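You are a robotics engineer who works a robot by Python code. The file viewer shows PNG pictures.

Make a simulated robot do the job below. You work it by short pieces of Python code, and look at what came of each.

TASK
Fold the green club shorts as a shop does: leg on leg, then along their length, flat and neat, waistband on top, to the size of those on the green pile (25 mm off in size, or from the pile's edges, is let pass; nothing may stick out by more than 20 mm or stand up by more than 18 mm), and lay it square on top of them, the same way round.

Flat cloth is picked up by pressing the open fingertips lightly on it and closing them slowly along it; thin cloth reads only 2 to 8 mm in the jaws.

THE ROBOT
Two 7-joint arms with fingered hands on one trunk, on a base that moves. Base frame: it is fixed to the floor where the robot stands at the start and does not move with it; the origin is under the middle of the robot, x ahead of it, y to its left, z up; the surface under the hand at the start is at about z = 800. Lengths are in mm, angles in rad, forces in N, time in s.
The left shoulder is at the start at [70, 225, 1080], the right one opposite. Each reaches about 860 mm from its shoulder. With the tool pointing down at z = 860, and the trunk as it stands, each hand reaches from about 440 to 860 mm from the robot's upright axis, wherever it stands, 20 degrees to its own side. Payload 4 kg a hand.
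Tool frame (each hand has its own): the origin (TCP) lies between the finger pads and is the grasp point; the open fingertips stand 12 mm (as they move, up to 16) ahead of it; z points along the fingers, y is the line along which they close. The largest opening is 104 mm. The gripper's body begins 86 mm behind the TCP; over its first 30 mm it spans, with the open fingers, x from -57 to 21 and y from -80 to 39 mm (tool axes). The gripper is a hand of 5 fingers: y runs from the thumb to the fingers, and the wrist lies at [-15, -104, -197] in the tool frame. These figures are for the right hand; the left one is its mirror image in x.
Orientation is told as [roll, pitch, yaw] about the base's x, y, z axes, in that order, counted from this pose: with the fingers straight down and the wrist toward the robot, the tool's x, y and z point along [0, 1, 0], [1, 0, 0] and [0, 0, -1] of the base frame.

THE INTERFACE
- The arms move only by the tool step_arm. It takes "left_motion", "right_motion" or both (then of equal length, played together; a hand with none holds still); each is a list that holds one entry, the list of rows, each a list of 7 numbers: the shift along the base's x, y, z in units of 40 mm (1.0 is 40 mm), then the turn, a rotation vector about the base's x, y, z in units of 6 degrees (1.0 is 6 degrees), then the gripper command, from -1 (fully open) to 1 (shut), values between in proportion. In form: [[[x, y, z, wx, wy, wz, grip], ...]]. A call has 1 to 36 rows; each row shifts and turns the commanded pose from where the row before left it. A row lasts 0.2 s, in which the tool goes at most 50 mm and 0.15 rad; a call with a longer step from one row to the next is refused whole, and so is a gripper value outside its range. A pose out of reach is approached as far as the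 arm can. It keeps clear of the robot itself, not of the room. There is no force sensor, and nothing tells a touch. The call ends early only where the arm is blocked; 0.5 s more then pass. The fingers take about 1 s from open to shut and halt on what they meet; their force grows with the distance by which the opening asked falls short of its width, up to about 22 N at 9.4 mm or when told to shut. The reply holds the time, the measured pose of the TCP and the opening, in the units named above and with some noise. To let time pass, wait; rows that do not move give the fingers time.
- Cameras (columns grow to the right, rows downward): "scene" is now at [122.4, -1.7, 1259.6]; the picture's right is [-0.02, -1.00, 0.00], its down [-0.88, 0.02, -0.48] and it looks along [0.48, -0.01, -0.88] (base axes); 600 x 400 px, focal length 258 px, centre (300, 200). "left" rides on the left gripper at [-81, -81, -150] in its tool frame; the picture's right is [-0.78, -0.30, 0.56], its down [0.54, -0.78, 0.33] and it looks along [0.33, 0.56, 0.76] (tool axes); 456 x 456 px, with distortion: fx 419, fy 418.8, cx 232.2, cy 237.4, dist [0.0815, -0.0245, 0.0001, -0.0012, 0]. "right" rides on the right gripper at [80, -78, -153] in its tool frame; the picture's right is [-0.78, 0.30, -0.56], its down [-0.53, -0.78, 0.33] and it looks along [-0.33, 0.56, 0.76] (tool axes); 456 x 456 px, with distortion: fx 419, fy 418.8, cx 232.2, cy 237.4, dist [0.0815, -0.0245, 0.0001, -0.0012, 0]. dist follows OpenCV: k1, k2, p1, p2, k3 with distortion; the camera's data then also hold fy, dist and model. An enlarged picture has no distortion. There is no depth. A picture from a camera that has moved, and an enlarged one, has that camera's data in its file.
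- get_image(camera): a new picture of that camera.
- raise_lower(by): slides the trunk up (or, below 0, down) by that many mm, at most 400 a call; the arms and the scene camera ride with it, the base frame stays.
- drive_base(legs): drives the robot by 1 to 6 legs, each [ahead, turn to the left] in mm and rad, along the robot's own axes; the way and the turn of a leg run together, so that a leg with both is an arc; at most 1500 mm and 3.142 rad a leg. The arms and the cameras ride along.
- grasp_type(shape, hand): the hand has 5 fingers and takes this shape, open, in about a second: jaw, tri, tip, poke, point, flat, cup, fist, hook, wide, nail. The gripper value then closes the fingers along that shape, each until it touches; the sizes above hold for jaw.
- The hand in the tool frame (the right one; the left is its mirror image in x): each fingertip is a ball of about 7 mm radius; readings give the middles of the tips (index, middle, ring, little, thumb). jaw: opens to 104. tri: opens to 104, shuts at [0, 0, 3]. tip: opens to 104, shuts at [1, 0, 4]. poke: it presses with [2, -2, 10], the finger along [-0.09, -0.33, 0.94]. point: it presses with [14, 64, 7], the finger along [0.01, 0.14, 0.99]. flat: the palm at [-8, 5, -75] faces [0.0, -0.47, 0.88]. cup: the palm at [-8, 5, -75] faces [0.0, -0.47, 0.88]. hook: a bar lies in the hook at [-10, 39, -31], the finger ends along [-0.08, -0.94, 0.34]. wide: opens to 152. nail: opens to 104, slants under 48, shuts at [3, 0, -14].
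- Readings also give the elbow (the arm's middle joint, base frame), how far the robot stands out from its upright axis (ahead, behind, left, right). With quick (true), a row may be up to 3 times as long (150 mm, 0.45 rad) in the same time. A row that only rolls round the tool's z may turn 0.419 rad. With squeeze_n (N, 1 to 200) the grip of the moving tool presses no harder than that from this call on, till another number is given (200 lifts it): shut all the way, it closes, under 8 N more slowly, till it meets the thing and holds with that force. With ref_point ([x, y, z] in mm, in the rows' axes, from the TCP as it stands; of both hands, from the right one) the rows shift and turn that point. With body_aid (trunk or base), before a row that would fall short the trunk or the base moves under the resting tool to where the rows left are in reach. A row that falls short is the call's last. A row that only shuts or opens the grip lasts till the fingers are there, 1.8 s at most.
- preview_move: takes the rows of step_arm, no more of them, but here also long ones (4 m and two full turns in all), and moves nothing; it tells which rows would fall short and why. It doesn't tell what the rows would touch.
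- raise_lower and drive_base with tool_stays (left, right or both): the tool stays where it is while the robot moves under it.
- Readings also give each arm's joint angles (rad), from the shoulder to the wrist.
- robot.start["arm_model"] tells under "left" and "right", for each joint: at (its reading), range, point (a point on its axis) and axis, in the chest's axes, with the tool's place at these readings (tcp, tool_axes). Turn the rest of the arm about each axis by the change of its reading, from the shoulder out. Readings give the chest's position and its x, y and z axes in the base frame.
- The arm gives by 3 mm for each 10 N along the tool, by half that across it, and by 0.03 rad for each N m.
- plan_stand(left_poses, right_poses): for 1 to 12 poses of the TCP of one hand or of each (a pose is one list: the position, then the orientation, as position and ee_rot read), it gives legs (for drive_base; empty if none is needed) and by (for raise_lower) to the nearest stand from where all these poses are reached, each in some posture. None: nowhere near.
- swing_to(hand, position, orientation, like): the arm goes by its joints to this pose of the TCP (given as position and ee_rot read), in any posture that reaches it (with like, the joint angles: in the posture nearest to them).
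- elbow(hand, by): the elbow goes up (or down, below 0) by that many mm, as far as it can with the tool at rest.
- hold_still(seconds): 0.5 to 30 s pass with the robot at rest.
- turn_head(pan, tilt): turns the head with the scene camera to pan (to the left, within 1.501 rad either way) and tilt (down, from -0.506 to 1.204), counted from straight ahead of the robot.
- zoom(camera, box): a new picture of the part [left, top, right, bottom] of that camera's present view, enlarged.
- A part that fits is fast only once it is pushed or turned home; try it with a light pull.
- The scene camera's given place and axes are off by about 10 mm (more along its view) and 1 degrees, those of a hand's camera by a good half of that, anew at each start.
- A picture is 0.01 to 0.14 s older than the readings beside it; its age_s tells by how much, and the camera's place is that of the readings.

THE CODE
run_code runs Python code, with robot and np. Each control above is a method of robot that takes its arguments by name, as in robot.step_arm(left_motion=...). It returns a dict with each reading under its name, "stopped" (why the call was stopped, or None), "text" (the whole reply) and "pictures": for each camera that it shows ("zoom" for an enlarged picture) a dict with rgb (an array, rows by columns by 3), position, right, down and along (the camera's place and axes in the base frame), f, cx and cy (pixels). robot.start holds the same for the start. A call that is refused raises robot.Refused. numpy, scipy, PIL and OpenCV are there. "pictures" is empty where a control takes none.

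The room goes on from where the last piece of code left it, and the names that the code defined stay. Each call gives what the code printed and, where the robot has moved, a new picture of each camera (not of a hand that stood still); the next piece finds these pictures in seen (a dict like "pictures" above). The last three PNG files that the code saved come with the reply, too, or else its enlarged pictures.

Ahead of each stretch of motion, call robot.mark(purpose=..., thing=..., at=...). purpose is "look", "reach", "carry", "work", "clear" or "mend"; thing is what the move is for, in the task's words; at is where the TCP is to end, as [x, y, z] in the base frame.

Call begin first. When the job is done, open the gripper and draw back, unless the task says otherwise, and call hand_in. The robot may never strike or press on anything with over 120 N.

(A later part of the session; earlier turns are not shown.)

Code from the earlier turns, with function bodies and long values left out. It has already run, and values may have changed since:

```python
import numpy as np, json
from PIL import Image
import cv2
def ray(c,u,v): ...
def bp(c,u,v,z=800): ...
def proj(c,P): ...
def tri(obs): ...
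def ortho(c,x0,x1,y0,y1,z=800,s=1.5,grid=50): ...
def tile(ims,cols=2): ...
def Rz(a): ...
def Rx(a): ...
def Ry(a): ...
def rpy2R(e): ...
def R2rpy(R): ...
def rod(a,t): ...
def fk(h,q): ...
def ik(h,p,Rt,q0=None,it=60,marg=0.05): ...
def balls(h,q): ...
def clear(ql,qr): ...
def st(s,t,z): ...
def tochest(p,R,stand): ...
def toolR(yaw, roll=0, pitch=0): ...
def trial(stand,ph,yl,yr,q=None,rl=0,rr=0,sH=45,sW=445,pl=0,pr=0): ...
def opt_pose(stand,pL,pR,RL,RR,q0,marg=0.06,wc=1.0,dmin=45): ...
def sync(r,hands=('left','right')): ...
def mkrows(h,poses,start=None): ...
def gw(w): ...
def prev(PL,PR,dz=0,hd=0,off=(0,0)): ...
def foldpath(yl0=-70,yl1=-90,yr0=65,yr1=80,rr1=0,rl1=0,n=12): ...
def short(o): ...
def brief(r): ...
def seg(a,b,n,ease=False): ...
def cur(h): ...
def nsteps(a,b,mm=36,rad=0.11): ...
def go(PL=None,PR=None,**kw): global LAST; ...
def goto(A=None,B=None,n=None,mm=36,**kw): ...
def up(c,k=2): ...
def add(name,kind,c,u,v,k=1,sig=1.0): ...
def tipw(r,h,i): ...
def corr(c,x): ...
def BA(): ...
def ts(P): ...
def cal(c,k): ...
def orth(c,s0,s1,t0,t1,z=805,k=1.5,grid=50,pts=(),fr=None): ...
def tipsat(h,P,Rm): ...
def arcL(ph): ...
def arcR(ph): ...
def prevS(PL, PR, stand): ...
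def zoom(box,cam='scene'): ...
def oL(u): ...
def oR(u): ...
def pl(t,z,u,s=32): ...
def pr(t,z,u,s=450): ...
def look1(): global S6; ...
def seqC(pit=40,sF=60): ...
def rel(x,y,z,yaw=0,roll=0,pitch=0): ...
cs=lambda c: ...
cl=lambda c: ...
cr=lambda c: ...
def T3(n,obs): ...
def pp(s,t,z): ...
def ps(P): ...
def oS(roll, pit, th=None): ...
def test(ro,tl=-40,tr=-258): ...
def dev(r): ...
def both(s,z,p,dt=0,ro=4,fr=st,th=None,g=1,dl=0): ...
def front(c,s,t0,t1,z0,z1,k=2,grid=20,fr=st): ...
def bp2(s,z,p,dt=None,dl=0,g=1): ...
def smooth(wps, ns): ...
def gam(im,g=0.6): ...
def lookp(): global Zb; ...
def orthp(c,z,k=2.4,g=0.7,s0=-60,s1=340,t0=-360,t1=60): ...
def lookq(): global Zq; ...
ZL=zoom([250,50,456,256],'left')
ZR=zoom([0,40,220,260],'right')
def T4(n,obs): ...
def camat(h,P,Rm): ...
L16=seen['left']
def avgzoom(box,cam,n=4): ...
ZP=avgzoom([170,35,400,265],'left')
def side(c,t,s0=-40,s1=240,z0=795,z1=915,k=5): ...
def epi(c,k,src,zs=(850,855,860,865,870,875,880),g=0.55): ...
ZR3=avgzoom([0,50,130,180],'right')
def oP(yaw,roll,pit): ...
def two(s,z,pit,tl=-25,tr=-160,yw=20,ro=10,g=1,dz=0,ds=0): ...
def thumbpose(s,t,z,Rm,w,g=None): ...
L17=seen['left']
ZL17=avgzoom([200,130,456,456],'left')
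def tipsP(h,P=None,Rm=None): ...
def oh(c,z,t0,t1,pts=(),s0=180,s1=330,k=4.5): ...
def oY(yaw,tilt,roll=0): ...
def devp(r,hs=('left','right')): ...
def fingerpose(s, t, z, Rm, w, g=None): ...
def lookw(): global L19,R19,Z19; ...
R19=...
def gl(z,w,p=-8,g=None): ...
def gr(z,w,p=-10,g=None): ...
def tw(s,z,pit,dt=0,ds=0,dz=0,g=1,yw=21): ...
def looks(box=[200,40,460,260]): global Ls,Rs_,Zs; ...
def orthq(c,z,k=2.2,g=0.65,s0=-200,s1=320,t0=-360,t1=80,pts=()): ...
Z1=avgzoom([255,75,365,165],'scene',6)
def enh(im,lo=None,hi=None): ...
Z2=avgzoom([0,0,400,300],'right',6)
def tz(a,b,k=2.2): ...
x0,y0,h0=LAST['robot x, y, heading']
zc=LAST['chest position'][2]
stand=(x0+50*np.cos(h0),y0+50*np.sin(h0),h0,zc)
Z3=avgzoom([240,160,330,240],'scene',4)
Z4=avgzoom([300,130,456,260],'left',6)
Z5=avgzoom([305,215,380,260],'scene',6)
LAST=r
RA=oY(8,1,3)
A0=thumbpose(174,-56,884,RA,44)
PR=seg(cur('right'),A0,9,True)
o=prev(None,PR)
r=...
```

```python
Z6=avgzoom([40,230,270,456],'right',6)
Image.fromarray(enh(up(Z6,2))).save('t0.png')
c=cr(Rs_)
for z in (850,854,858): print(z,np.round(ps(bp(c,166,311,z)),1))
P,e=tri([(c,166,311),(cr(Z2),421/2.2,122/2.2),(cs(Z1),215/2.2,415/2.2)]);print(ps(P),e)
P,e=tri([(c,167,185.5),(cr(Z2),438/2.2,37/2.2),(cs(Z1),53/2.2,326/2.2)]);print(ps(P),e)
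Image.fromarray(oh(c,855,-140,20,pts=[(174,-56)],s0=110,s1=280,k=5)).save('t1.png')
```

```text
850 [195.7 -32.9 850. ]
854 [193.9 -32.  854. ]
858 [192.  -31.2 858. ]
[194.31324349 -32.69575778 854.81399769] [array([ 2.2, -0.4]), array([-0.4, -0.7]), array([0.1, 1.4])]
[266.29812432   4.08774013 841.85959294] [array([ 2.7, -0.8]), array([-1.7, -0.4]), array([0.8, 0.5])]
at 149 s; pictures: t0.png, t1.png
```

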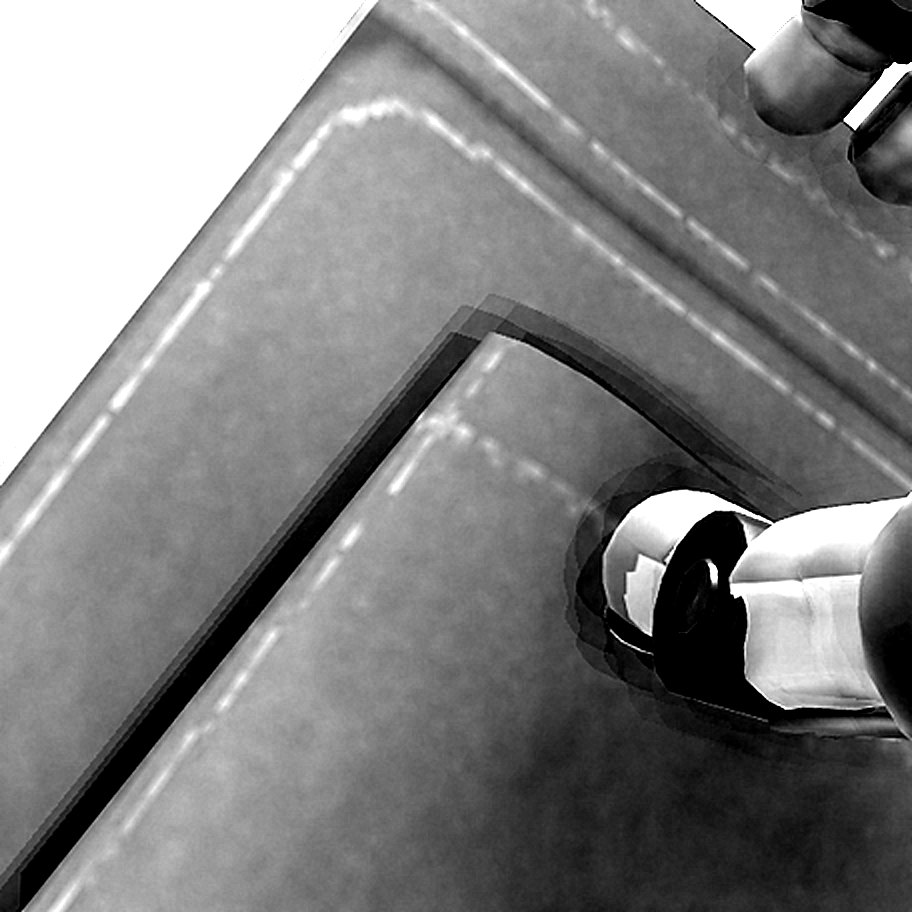

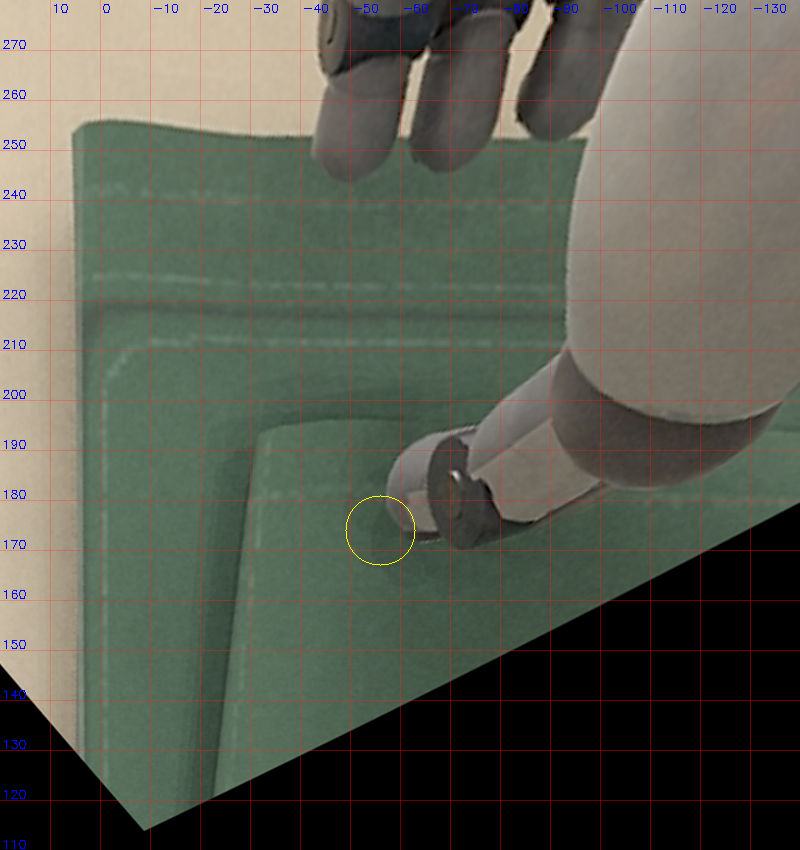

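```python
RA=oY(8,0.5,3)
PR=seg(cur('right'),thumbpose(174,-56,856.0,RA,44),4,True)+[thumbpose(174,-56,856.0,RA,44)]
PR+=[thumbpose(174,-56,856.0,RA,w) for w in (39,34,29,24,19,14,9,4)]+[thumbpose(174,-56,856.5,RA,2,1.0)]*3
r=go(None,PR,squeeze_n=10);brief(r);print(np.round(tipsP('right'),1))
looks([220,60,380,200])
```

```text
t 152.4 stop None base [-215.7, -188.1, -0.585] chest [-214.9, -190.1, 1244.4]
  left [-1.6, -374.3, 844.4] [-0.035, -0.201, -0.714] w 3.6 tips [[-8.3, 9.7, 3.9], [9.9, 9.7, 2.8], [26.5, 3.8, 0.7], [43.6, 6.5, -11.7], [-2.6, 0.0, -0.4]] q [0.974, 0.106, -2.126, 2.203, -0.009, -1.936, 2.058] el [201.0, -173.0, 1050.0]
  right [359.5, -534.7, 863.6] [0.051, -0.01, -0.197] w 0.0 tips [[6.8, 0.3, 3.6], [-10.6, 6.4, 6.0], [-28.2, 0.0, -0.3], [-42.4, 1.0, -12.7], [-0.1, -6.4, 3.1]] q [1.014, 0.12, -1.157, 1.038, 0.668, -0.939, 0.525] el [-55.0, -591.0, 1077.0]
[[181.6 -46.7 860.4]
 [190.1 -62.9 857.1]
 [186.3 -81.5 862.5]
 [189.3 -96.  874.1]
 [175.9 -54.5 860.4]]
at 153 s; pictures: scene, right, t0.png, t1.png
```

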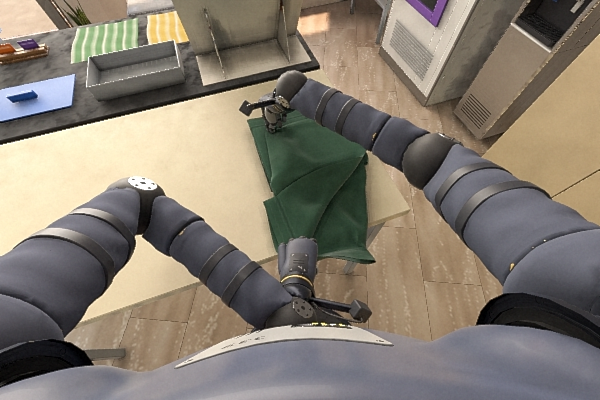

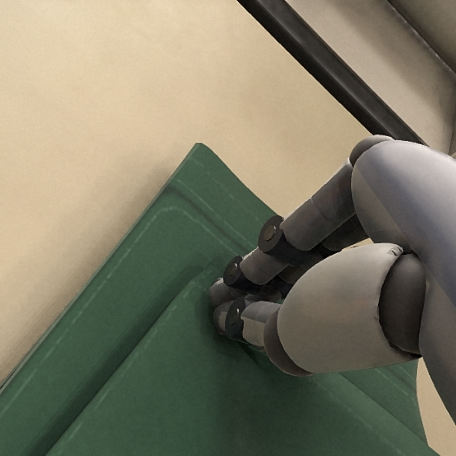

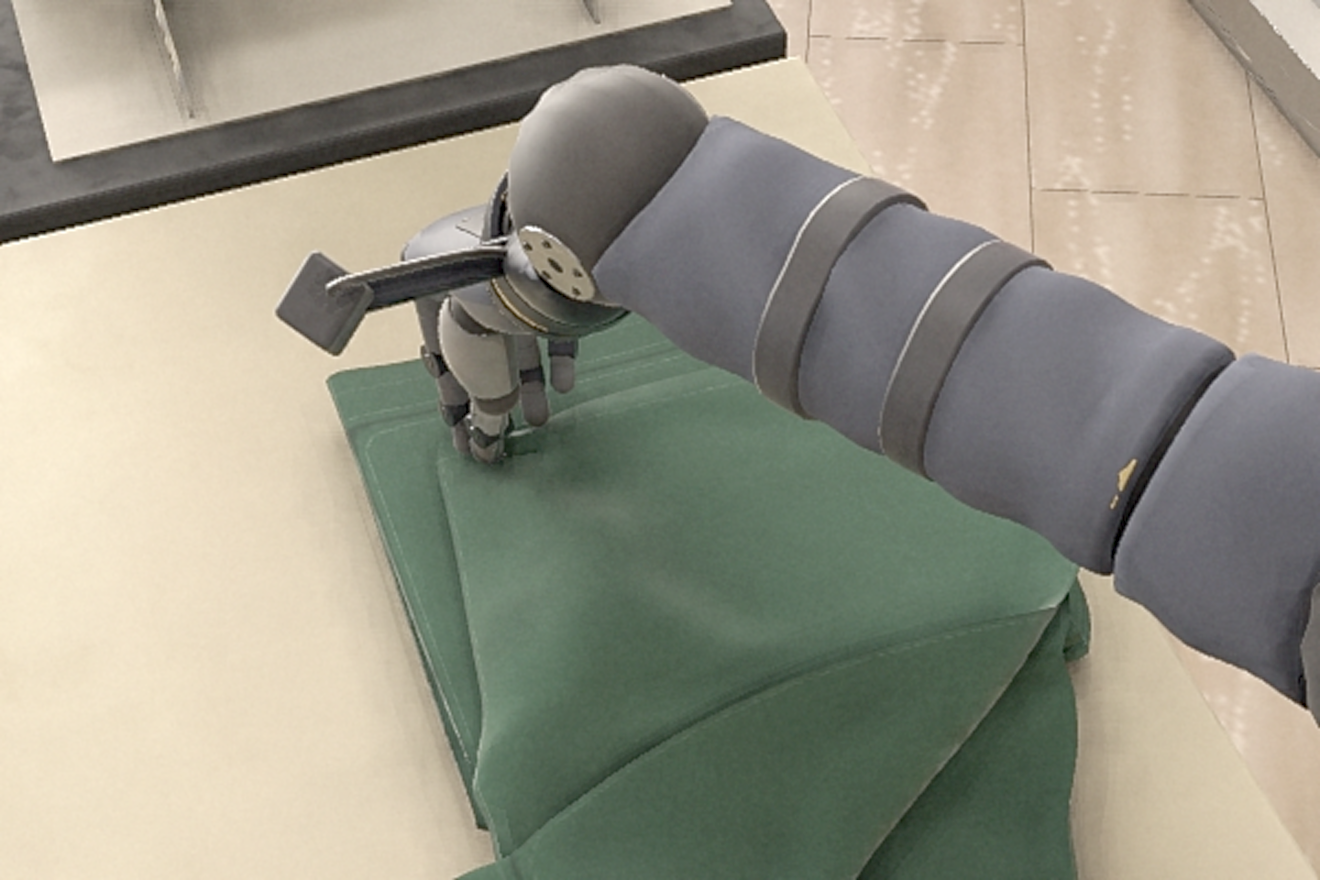

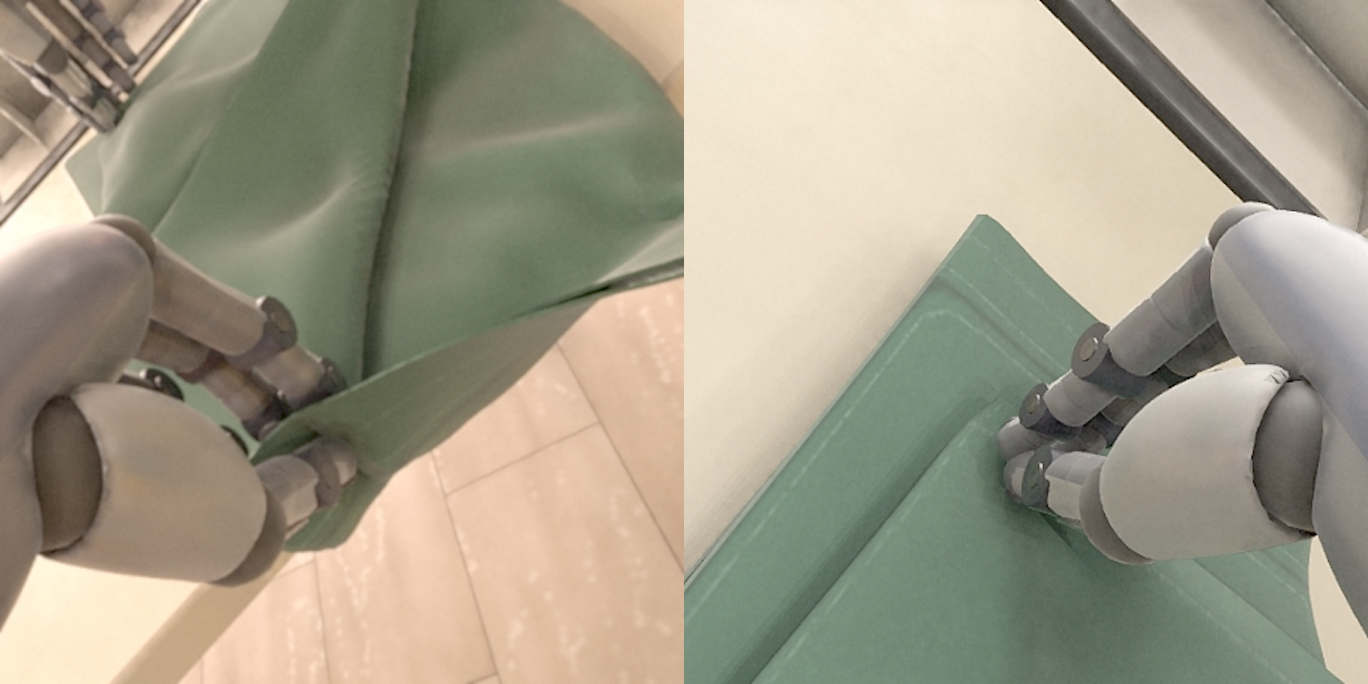

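```python
Za=avgzoom([258,112,303,142],'scene',6);Zb=avgzoom([170,240,320,390],'right',6)
Image.fromarray(gam(up(Za,2),0.5)).save('t0.png');Image.fromarray(gam(up(Zb,2),0.5)).save('t1.png')
```

```text
at 153 s; pictures: t0.png, t1.png
```

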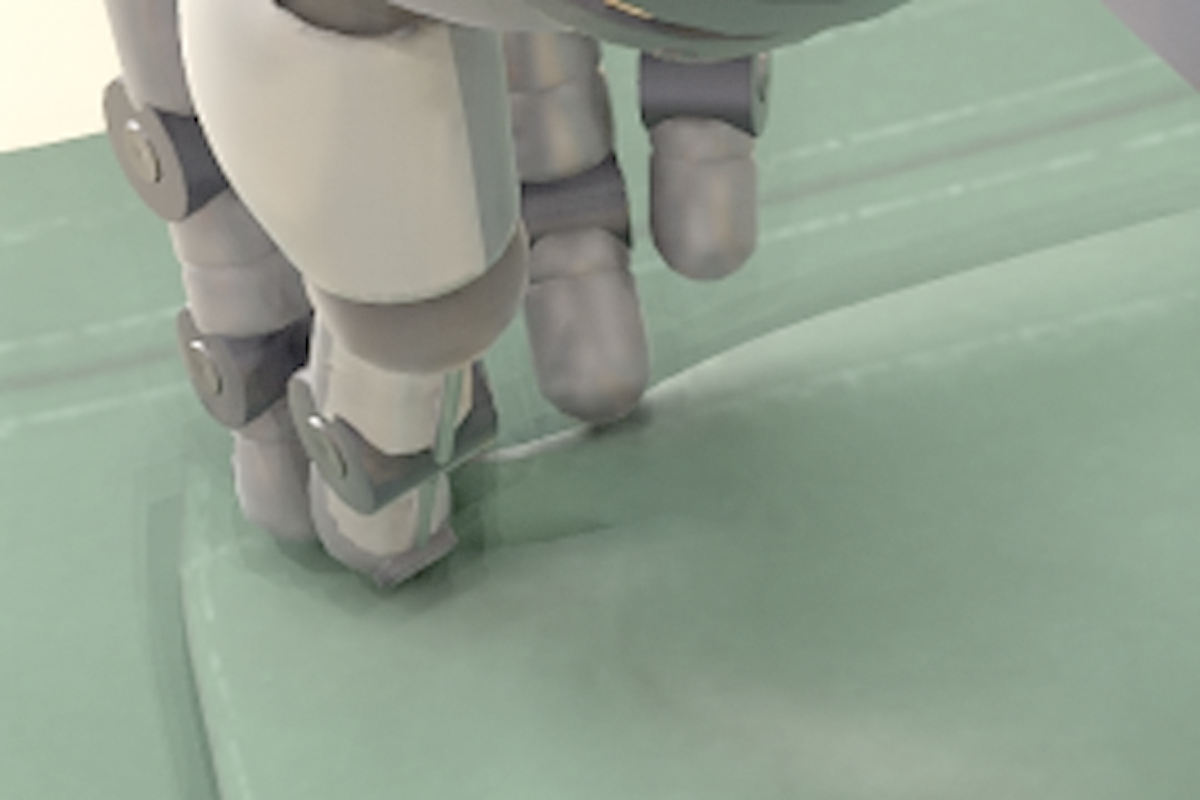

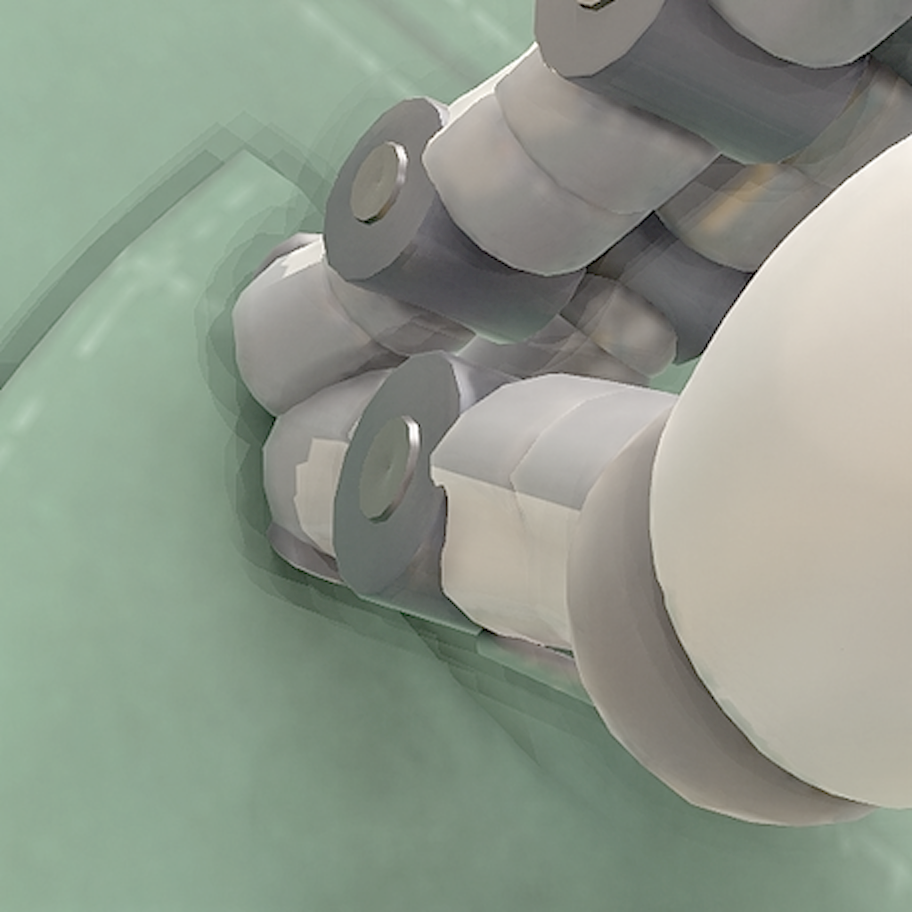

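```python
def tabpose(s,t,zth,zf,Rm,w,g=None):
    # thumb over (s,t); as low as lets neither the thumb go under zth nor the index under zf
    th=np.array([0,-(w/2+7),2.6]);fi=np.array([6.5,w/2+7,4.2])
    z=max(zth,zf+(Rm@th)[2]-(Rm@fi)[2])
    return (pp(s,t,z)-Rm@th,Rm,gw(w) if g is None else g)
RA=oY(8,-6,-2)
U=tabpose(174,-55,863,858,RA,30)
PR=seg(cur('right'),U,4)+[U]+[tabpose(174,-55,858.5,854.3,RA,30)]*2
PR+=[tabpose(174,-55,858.5,854.3,RA,w) for w in (25,20,15,10,5)]+[tabpose(174,-55,859,854.3,RA,2,1.0)]*3
o=prev(None,PR);print(short(o))
if 'every row' in o['text']:
    r=go(None,PR);brief(r);print(np.round(tipsP('right'),1))
    Za=avgzoom([258,112,303,142],'scene',4);Zb=avgzoom([170,240,320,390],'right',4)
    Image.fromarray(gam(up(Za,1.5),0.5)).save('t0.png');Image.fromarray(gam(up(Zb,1.5),0.5)).save('t1.png')
```

```text
every row is in reach
t 156.0 stop None base [-215.7, -188.1, -0.585] chest [-214.2, -190.5, 1244.4]
  left [-1.1, -374.6, 844.3] [-0.035, -0.201, -0.714] w 3.6 tips [[-8.3, 9.7, 3.9], [9.9, 9.7, 2.8], [26.5, 3.8, 0.7], [43.6, 6.5, -11.7], [-2.6, 0.0, -0.4]] q [0.974, 0.106, -2.126, 2.203, -0.009, -1.936, 2.058] el [201.0, -173.0, 1050.0]
  right [359.4, -534.2, 861.3] [-0.037, 0.105, -0.201] w 10.8 tips [[6.4, 7.1, 2.2], [-11.7, 9.3, 1.9], [-27.0, 7.8, -0.7], [-42.6, 9.3, -12.4], [0.4, -2.0, -0.9]] q [1.075, 0.03, -1.182, 0.904, 0.693, -1.049, 0.468] el [-30.0, -572.0, 1094.0]
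[[187.8 -46.  858.1]
 [192.6 -63.6 858.9]
 [193.6 -78.8 862.2]
 [198.4 -93.4 874.2]
 [180.  -53.  862.4]]
at 156 s; pictures: scene, right, t0.png, t1.png
```

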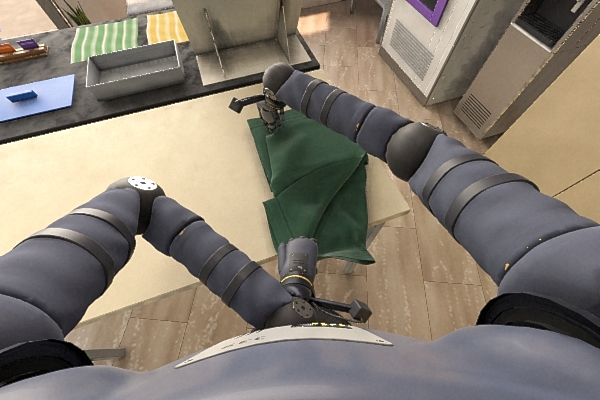

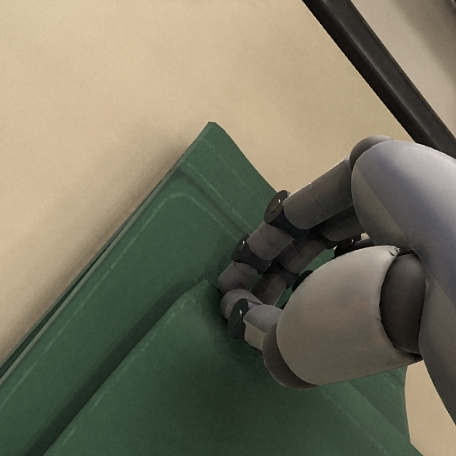

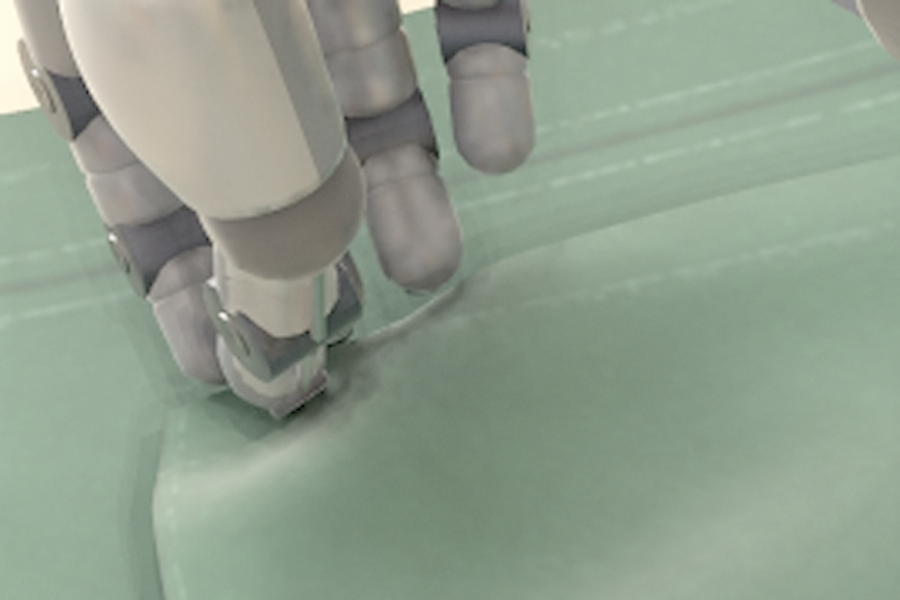

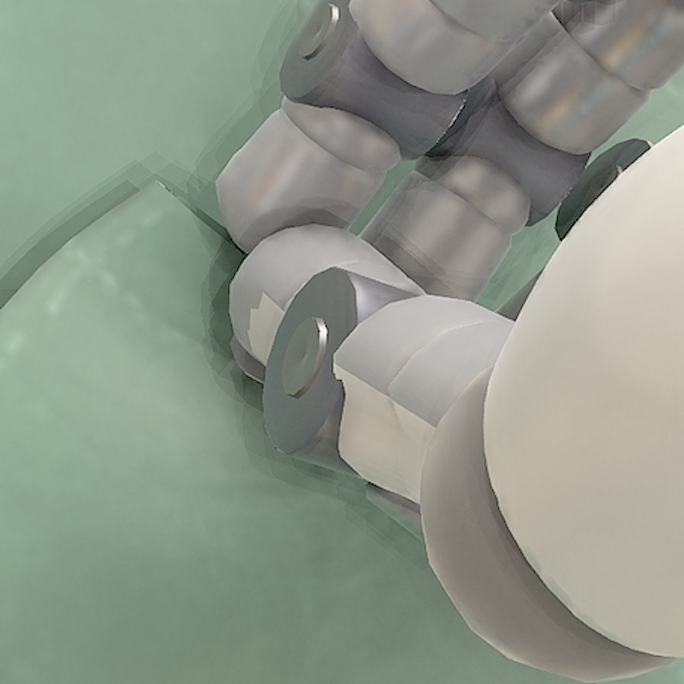

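```python
Zc_=avgzoom([250,110,370,200],'scene',6)
Image.fromarray(enh(up(Zc_,2.2))).save('t0.png')
Zd_=avgzoom([0,0,130,150],'left',6)
Image.fromarray(gam(up(Zd_,2),0.55)).save('t1.png')
Ze_=avgzoom([0,200,256,456],'right',6)
Image.fromarray(enh(up(Ze_,2))).save('t2.png')
```

```text
at 156 s; pictures: t0.png, t1.png, t2.png
```

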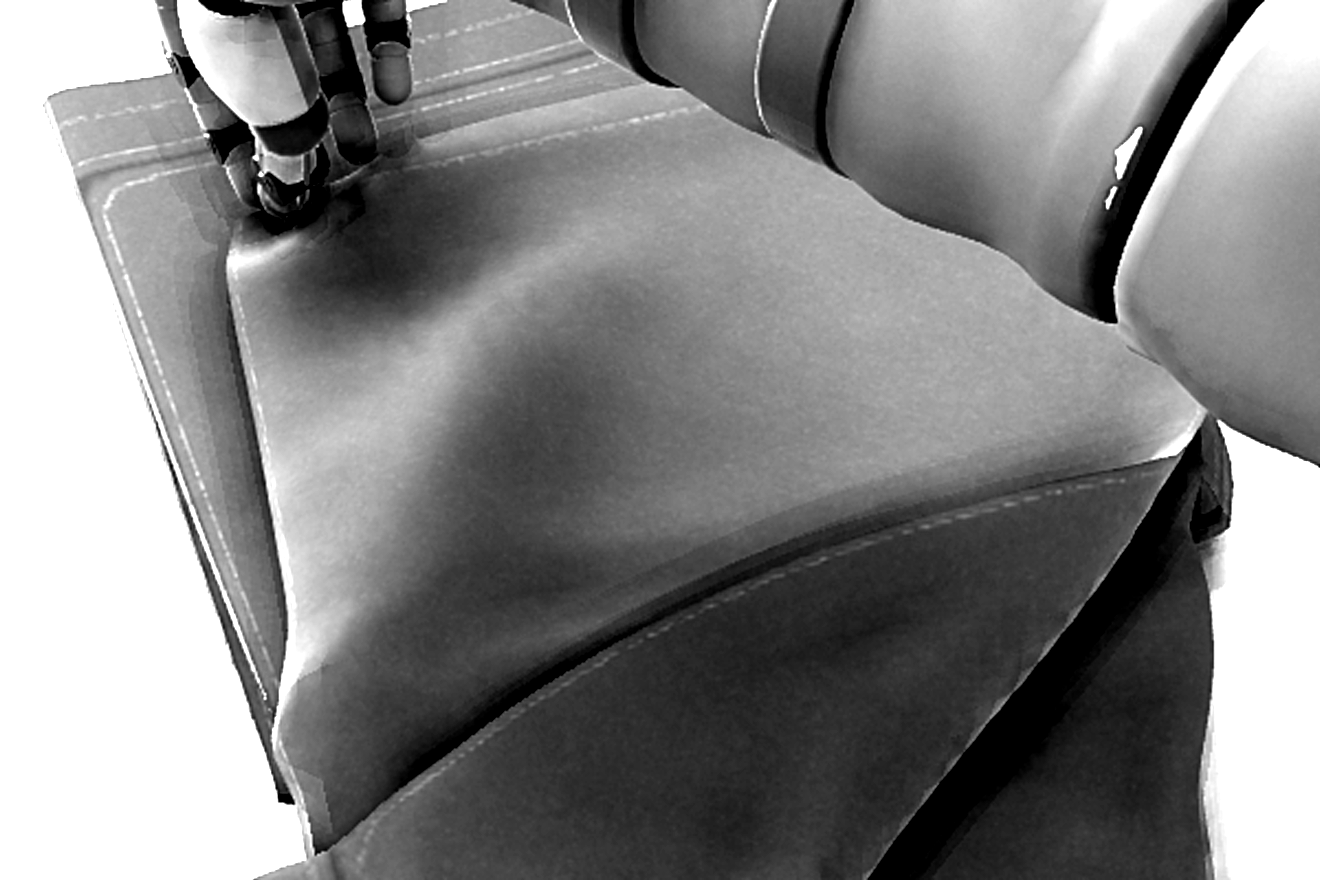

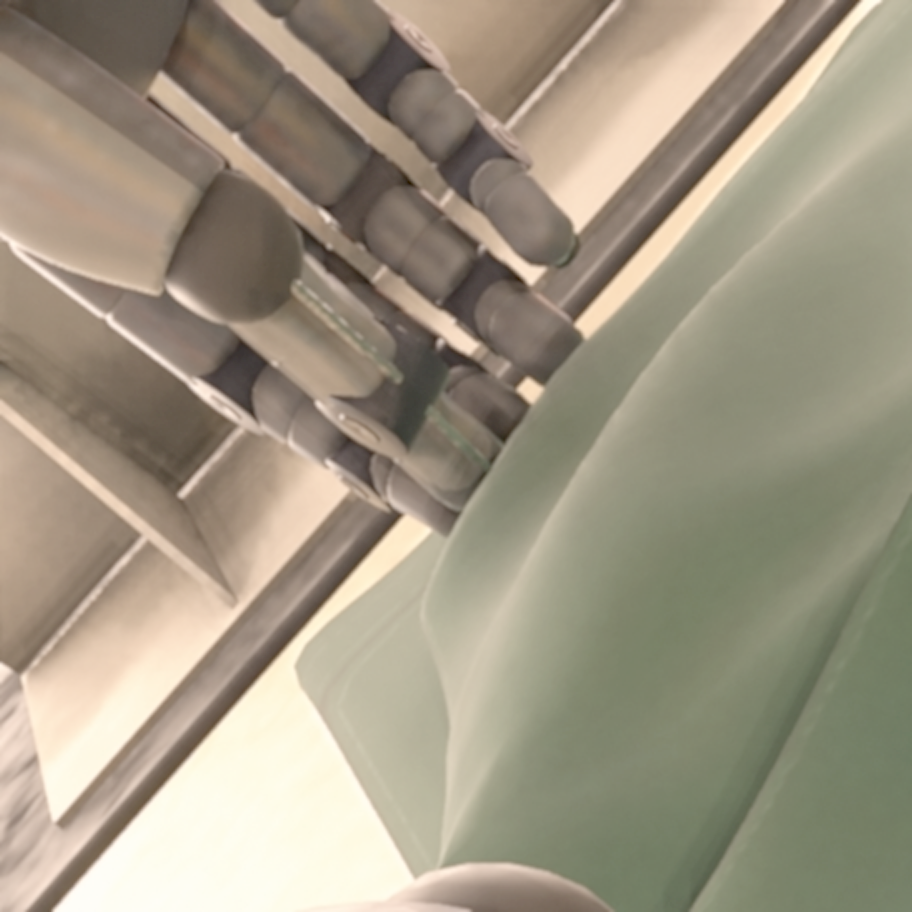

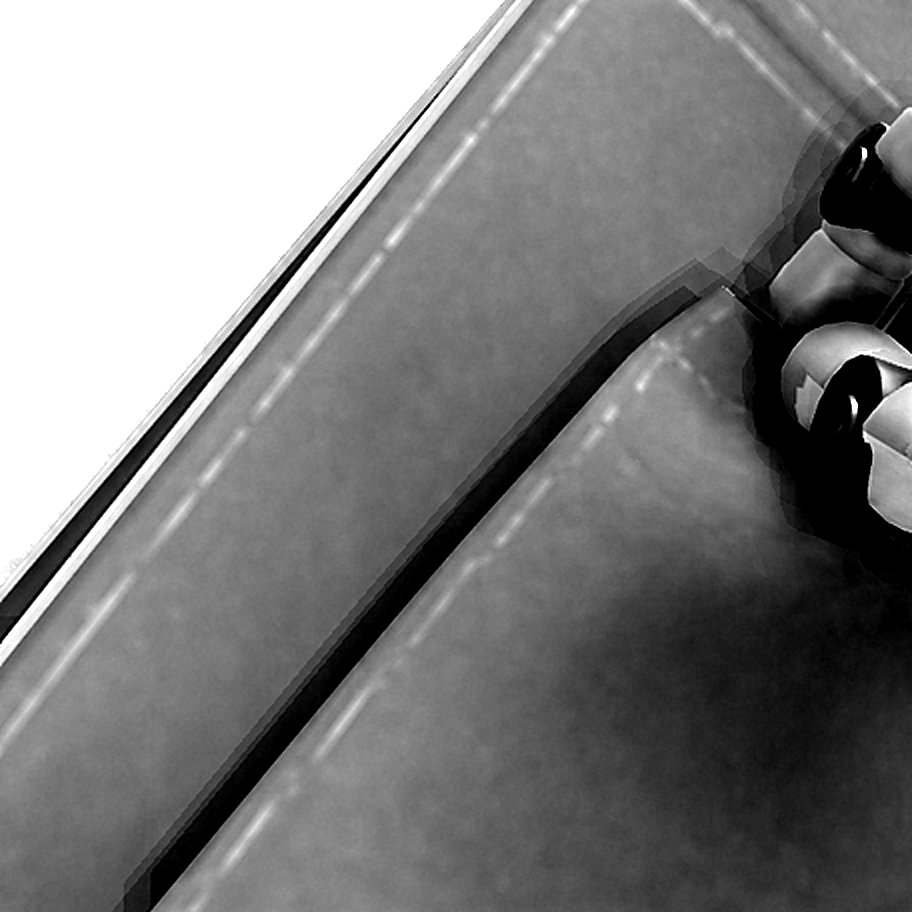

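```python
ims=[]
for n in ('L16','L17','ZP','ZL2','L18','ZS5'):
    c=globals()[n];print(n,np.round(ps(c['position'])),c['rgb'].shape,round(c['f']))
Image.fromarray(gam(up(ZP,2.2),0.5)).save('t0.png')
Image.fromarray(gam(cv2.resize(L16['rgb'][30:330,120:420],None,fx=3.6,fy=3.6,interpolation=cv2.INTER_CUBIC),0.5)).save('t1.png')
Image.fromarray(gam(up(L17,2.2),0.5)).save('t2.png')
```

```text
L16 [-30. 330. 934.] (456, 456, 3) 419
L17 [ 118.  186. 1049.] (456, 456, 3) 419
ZP [-30. 330. 934.] (456, 456, 3) 838
ZL2 [-208.  -52. 1046.] (456, 456, 3) 1093
L18 [ 195.  -56. 1086.] (456, 456, 3) 419
ZS5 [-354.   74. 1309.] (400, 600, 3) 1720
at 156 s; pictures: t0.png, t1.png, t2.png
```

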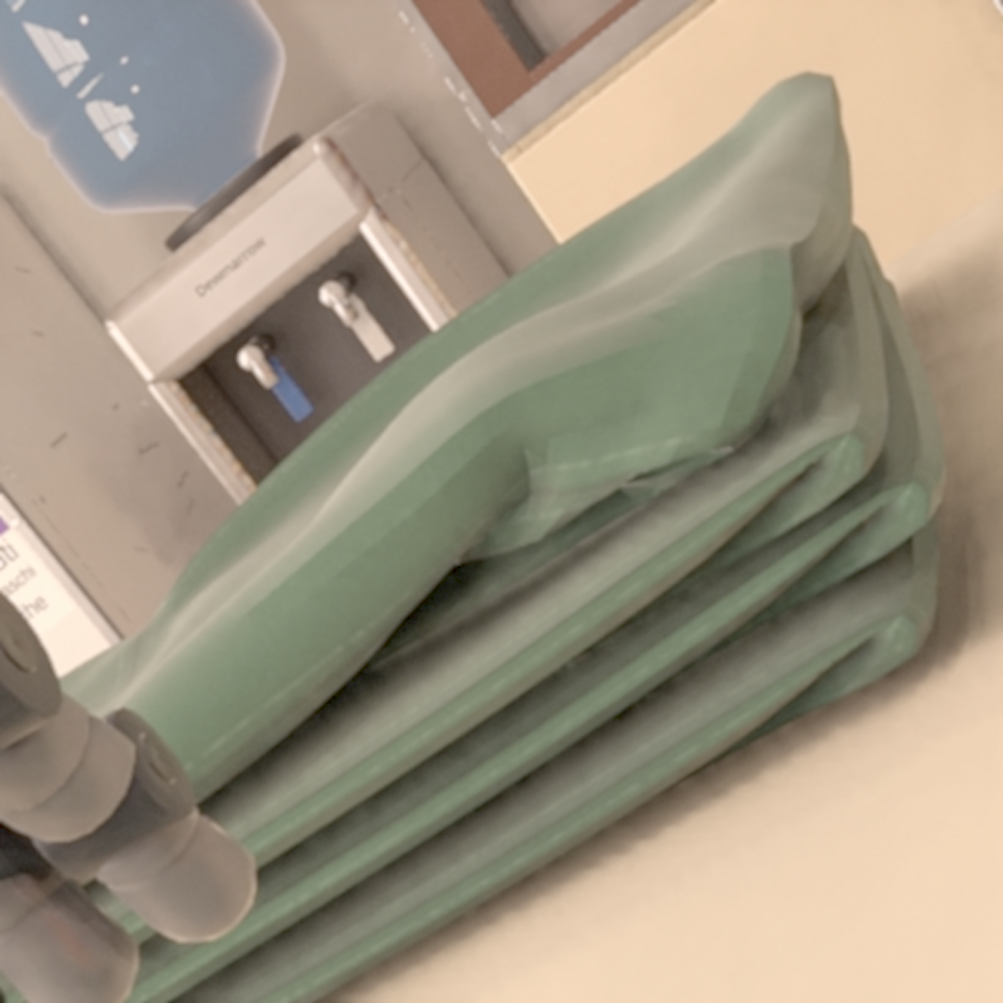

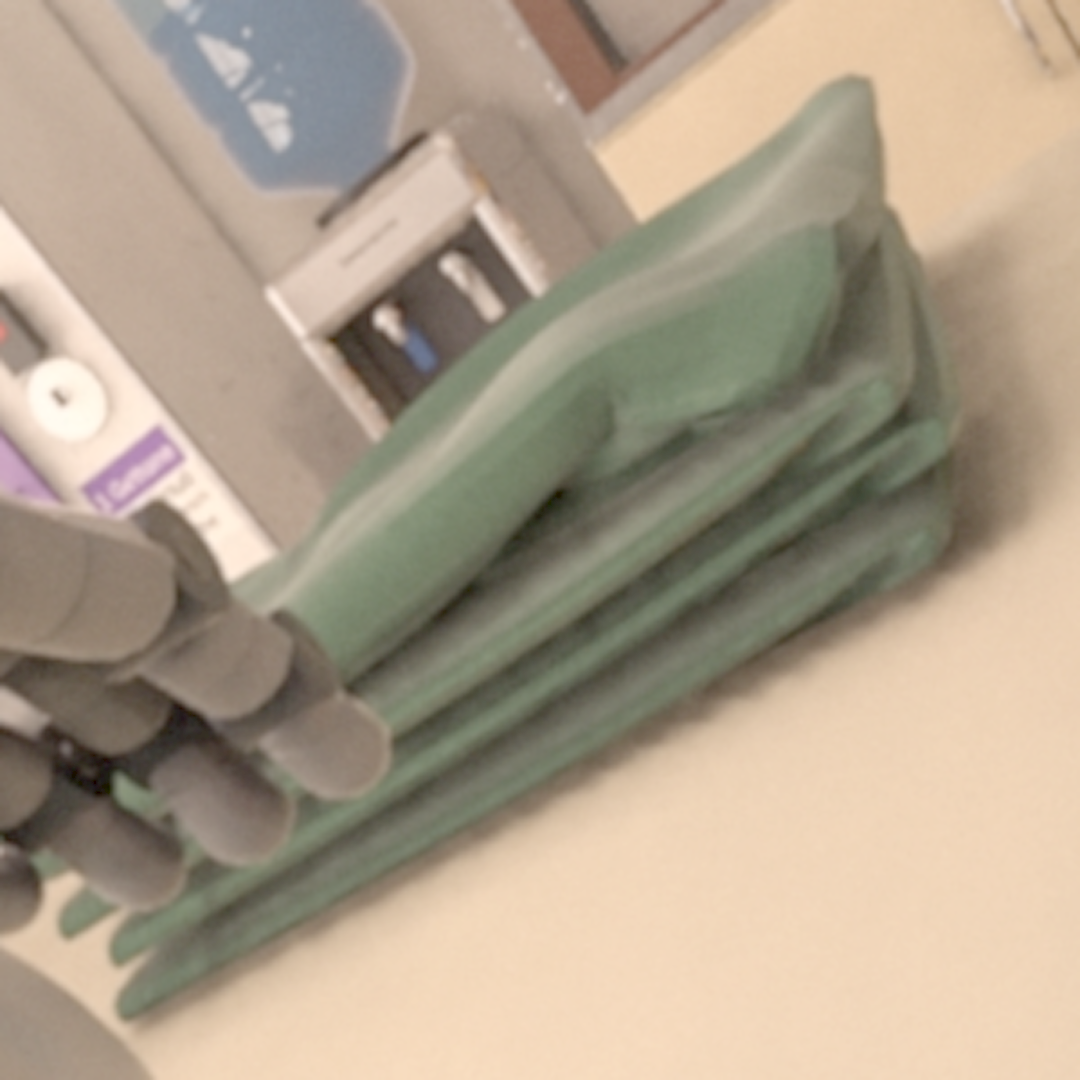

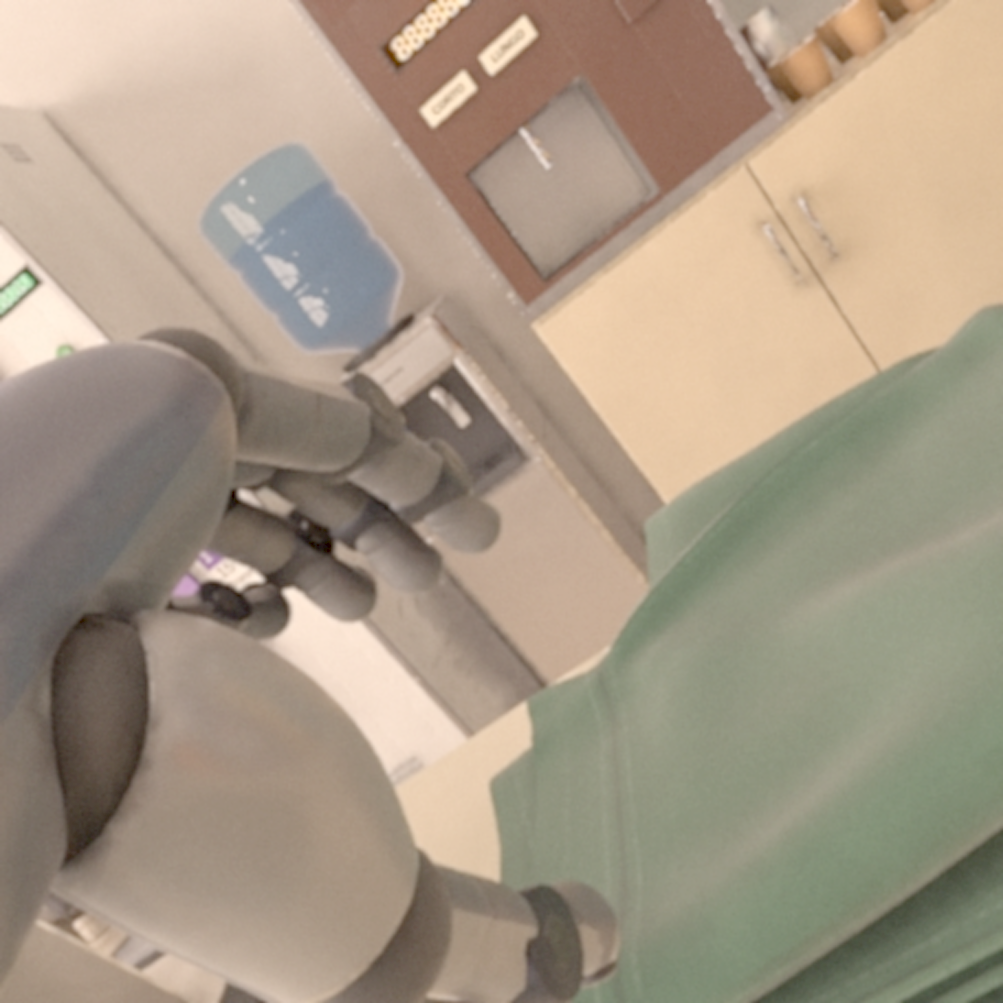

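```python
cS=cs(Zc_);cLz=cl(Zd_)
crest=[(290,660),(350,540),(410,430),(470,345),(540,285),(620,240),(720,215)]
sil=np.array([(440,870),(455,780),(480,670),(530,550),(590,440),(650,350),(720,275),(810,200),(905,130)])/2
silD=np.vstack([np.linspace(sil[i],sil[i+1],30) for i in range(len(sil)-1)])
for u,v in crest:
    best=None
    for z in np.arange(845,900,0.5):
        P=bp(cS,u/2.2,v/2.2,z);q=proj(cLz,P)[0];d=np.linalg.norm(silD-q,axis=1).min()
        if best is None or d<best[0]:best=(d,P)
    print(np.round(best[0],1),np.round(ps(best[1])))
# inseam edge of the upper leg: scene vs right camera
edgeS=[(228,262),(240,330),(255,410),(270,500),(283,590),(283,680),(275,740)]
cR=cr(Ze_);eR=np.array([(722,290),(650,347),(560,445),(430,590),(280,765),(152,910)])/2
eD=np.vstack([np.linspace(eR[i],eR[i+1],60) for i in range(len(eR)-1)])
eL=np.array([(445,540),(425,605),(440,680),(450,740),(442,860)])/2;eLD=np.vstack([np.linspace(eL[i],eL[i+1],60) for i in range(len(eL)-1)])
for u,v in edgeS:
    out=[]
    for cam,D in((cR,eD),(cLz,eLD)):
        best=None
        for z in np.arange(845,900,0.5):
            P=bp(cS,u/2.2,v/2.2,z);q=proj(cam,P)[0];d=np.linalg.norm(D-q,axis=1).min()
            if best is None or d<best[0]:best=(d,P)
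        out+=[np.round(best[0],1),np.round(ps(best[1]))]
    print(*out)
print(ps(cR['position']),ps(cLz['position']),ps(cS['position']))
```

```text
25.1 [ 15.  -6. 868.]
0.6 [ 43. -31. 874.]
0.5 [ 73. -57. 875.]
0.5 [ 97. -83. 873.]
0.7 [ 116. -110.  868.]
0.6 [ 132. -140.  859.]
83.3 [ 131. -171.  860.]
0.0 [161. -28. 862.] 0.5 [166. -29. 856.]
0.3 [136. -25. 860.] 0.2 [139. -25. 856.]
0.2 [107. -21. 860.] 0.2 [108. -21. 858.]
76.2 [ 86. -18. 845.] 0.3 [ 74. -16. 860.]
319.9 [ 55. -12. 845.] 0.3 [ 41. -11. 864.]
629.6 [ 26.  -4. 845.] 47.0 [  9.  -2. 870.]
888.6 [  8.   3. 845.] 88.8 [ -9.   5. 872.]
[ 104.19869285   22.77014314 1018.55898273] [-344.23019495  -57.62297683  979.93693106] [-362.31284413   41.2563546  1420.43227953]
at 156 s; pictures: none, as the robot has not moved
```

```python
c0_=cur('right');d=pp(20,6,0)-pp(0,0,0)
PR=[(c0_[0]+d*k/5+[0,0,-0.5],c0_[1],1.0) for k in range(1,6)]
E=PR[-1]
RA=oY(8,-2,-2)
PR+=[E,(E[0]+[0,0,10],E[1],gw(6))]+seg((E[0]+[0,0,10],E[1],gw(6)),tabpose(163,-62,890,880,RA,40),4,True)
o=prev(None,PR);print(short(o))
if 'every row' in o['text']:
    r=go(None,PR);print(np.round(tipsP('right'),1))
    Zc2=avgzoom([250,110,370,200],'scene',4);Zd2=avgzoom([0,0,130,150],'left',4);Ze2=avgzoom([0,200,256,456],'right',4)
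    Image.fromarray(enh(up(Zc2,2.2))).save('t0.png');Image.fromarray(gam(up(Zd2,2),0.55)).save('t1.png');Image.fromarray(enh(up(Ze2,2))).save('t2.png')
```

```text
every row is in reach
[[215.2 -48.9 886.6]
 [217.2 -65.5 887.1]
 [221.2 -80.5 891.7]
 [225.1 -96.2 904.5]
 [163.2 -63.1 890.2]]
at 159 s; pictures: scene, right, t0.png, t1.png, t2.png
```

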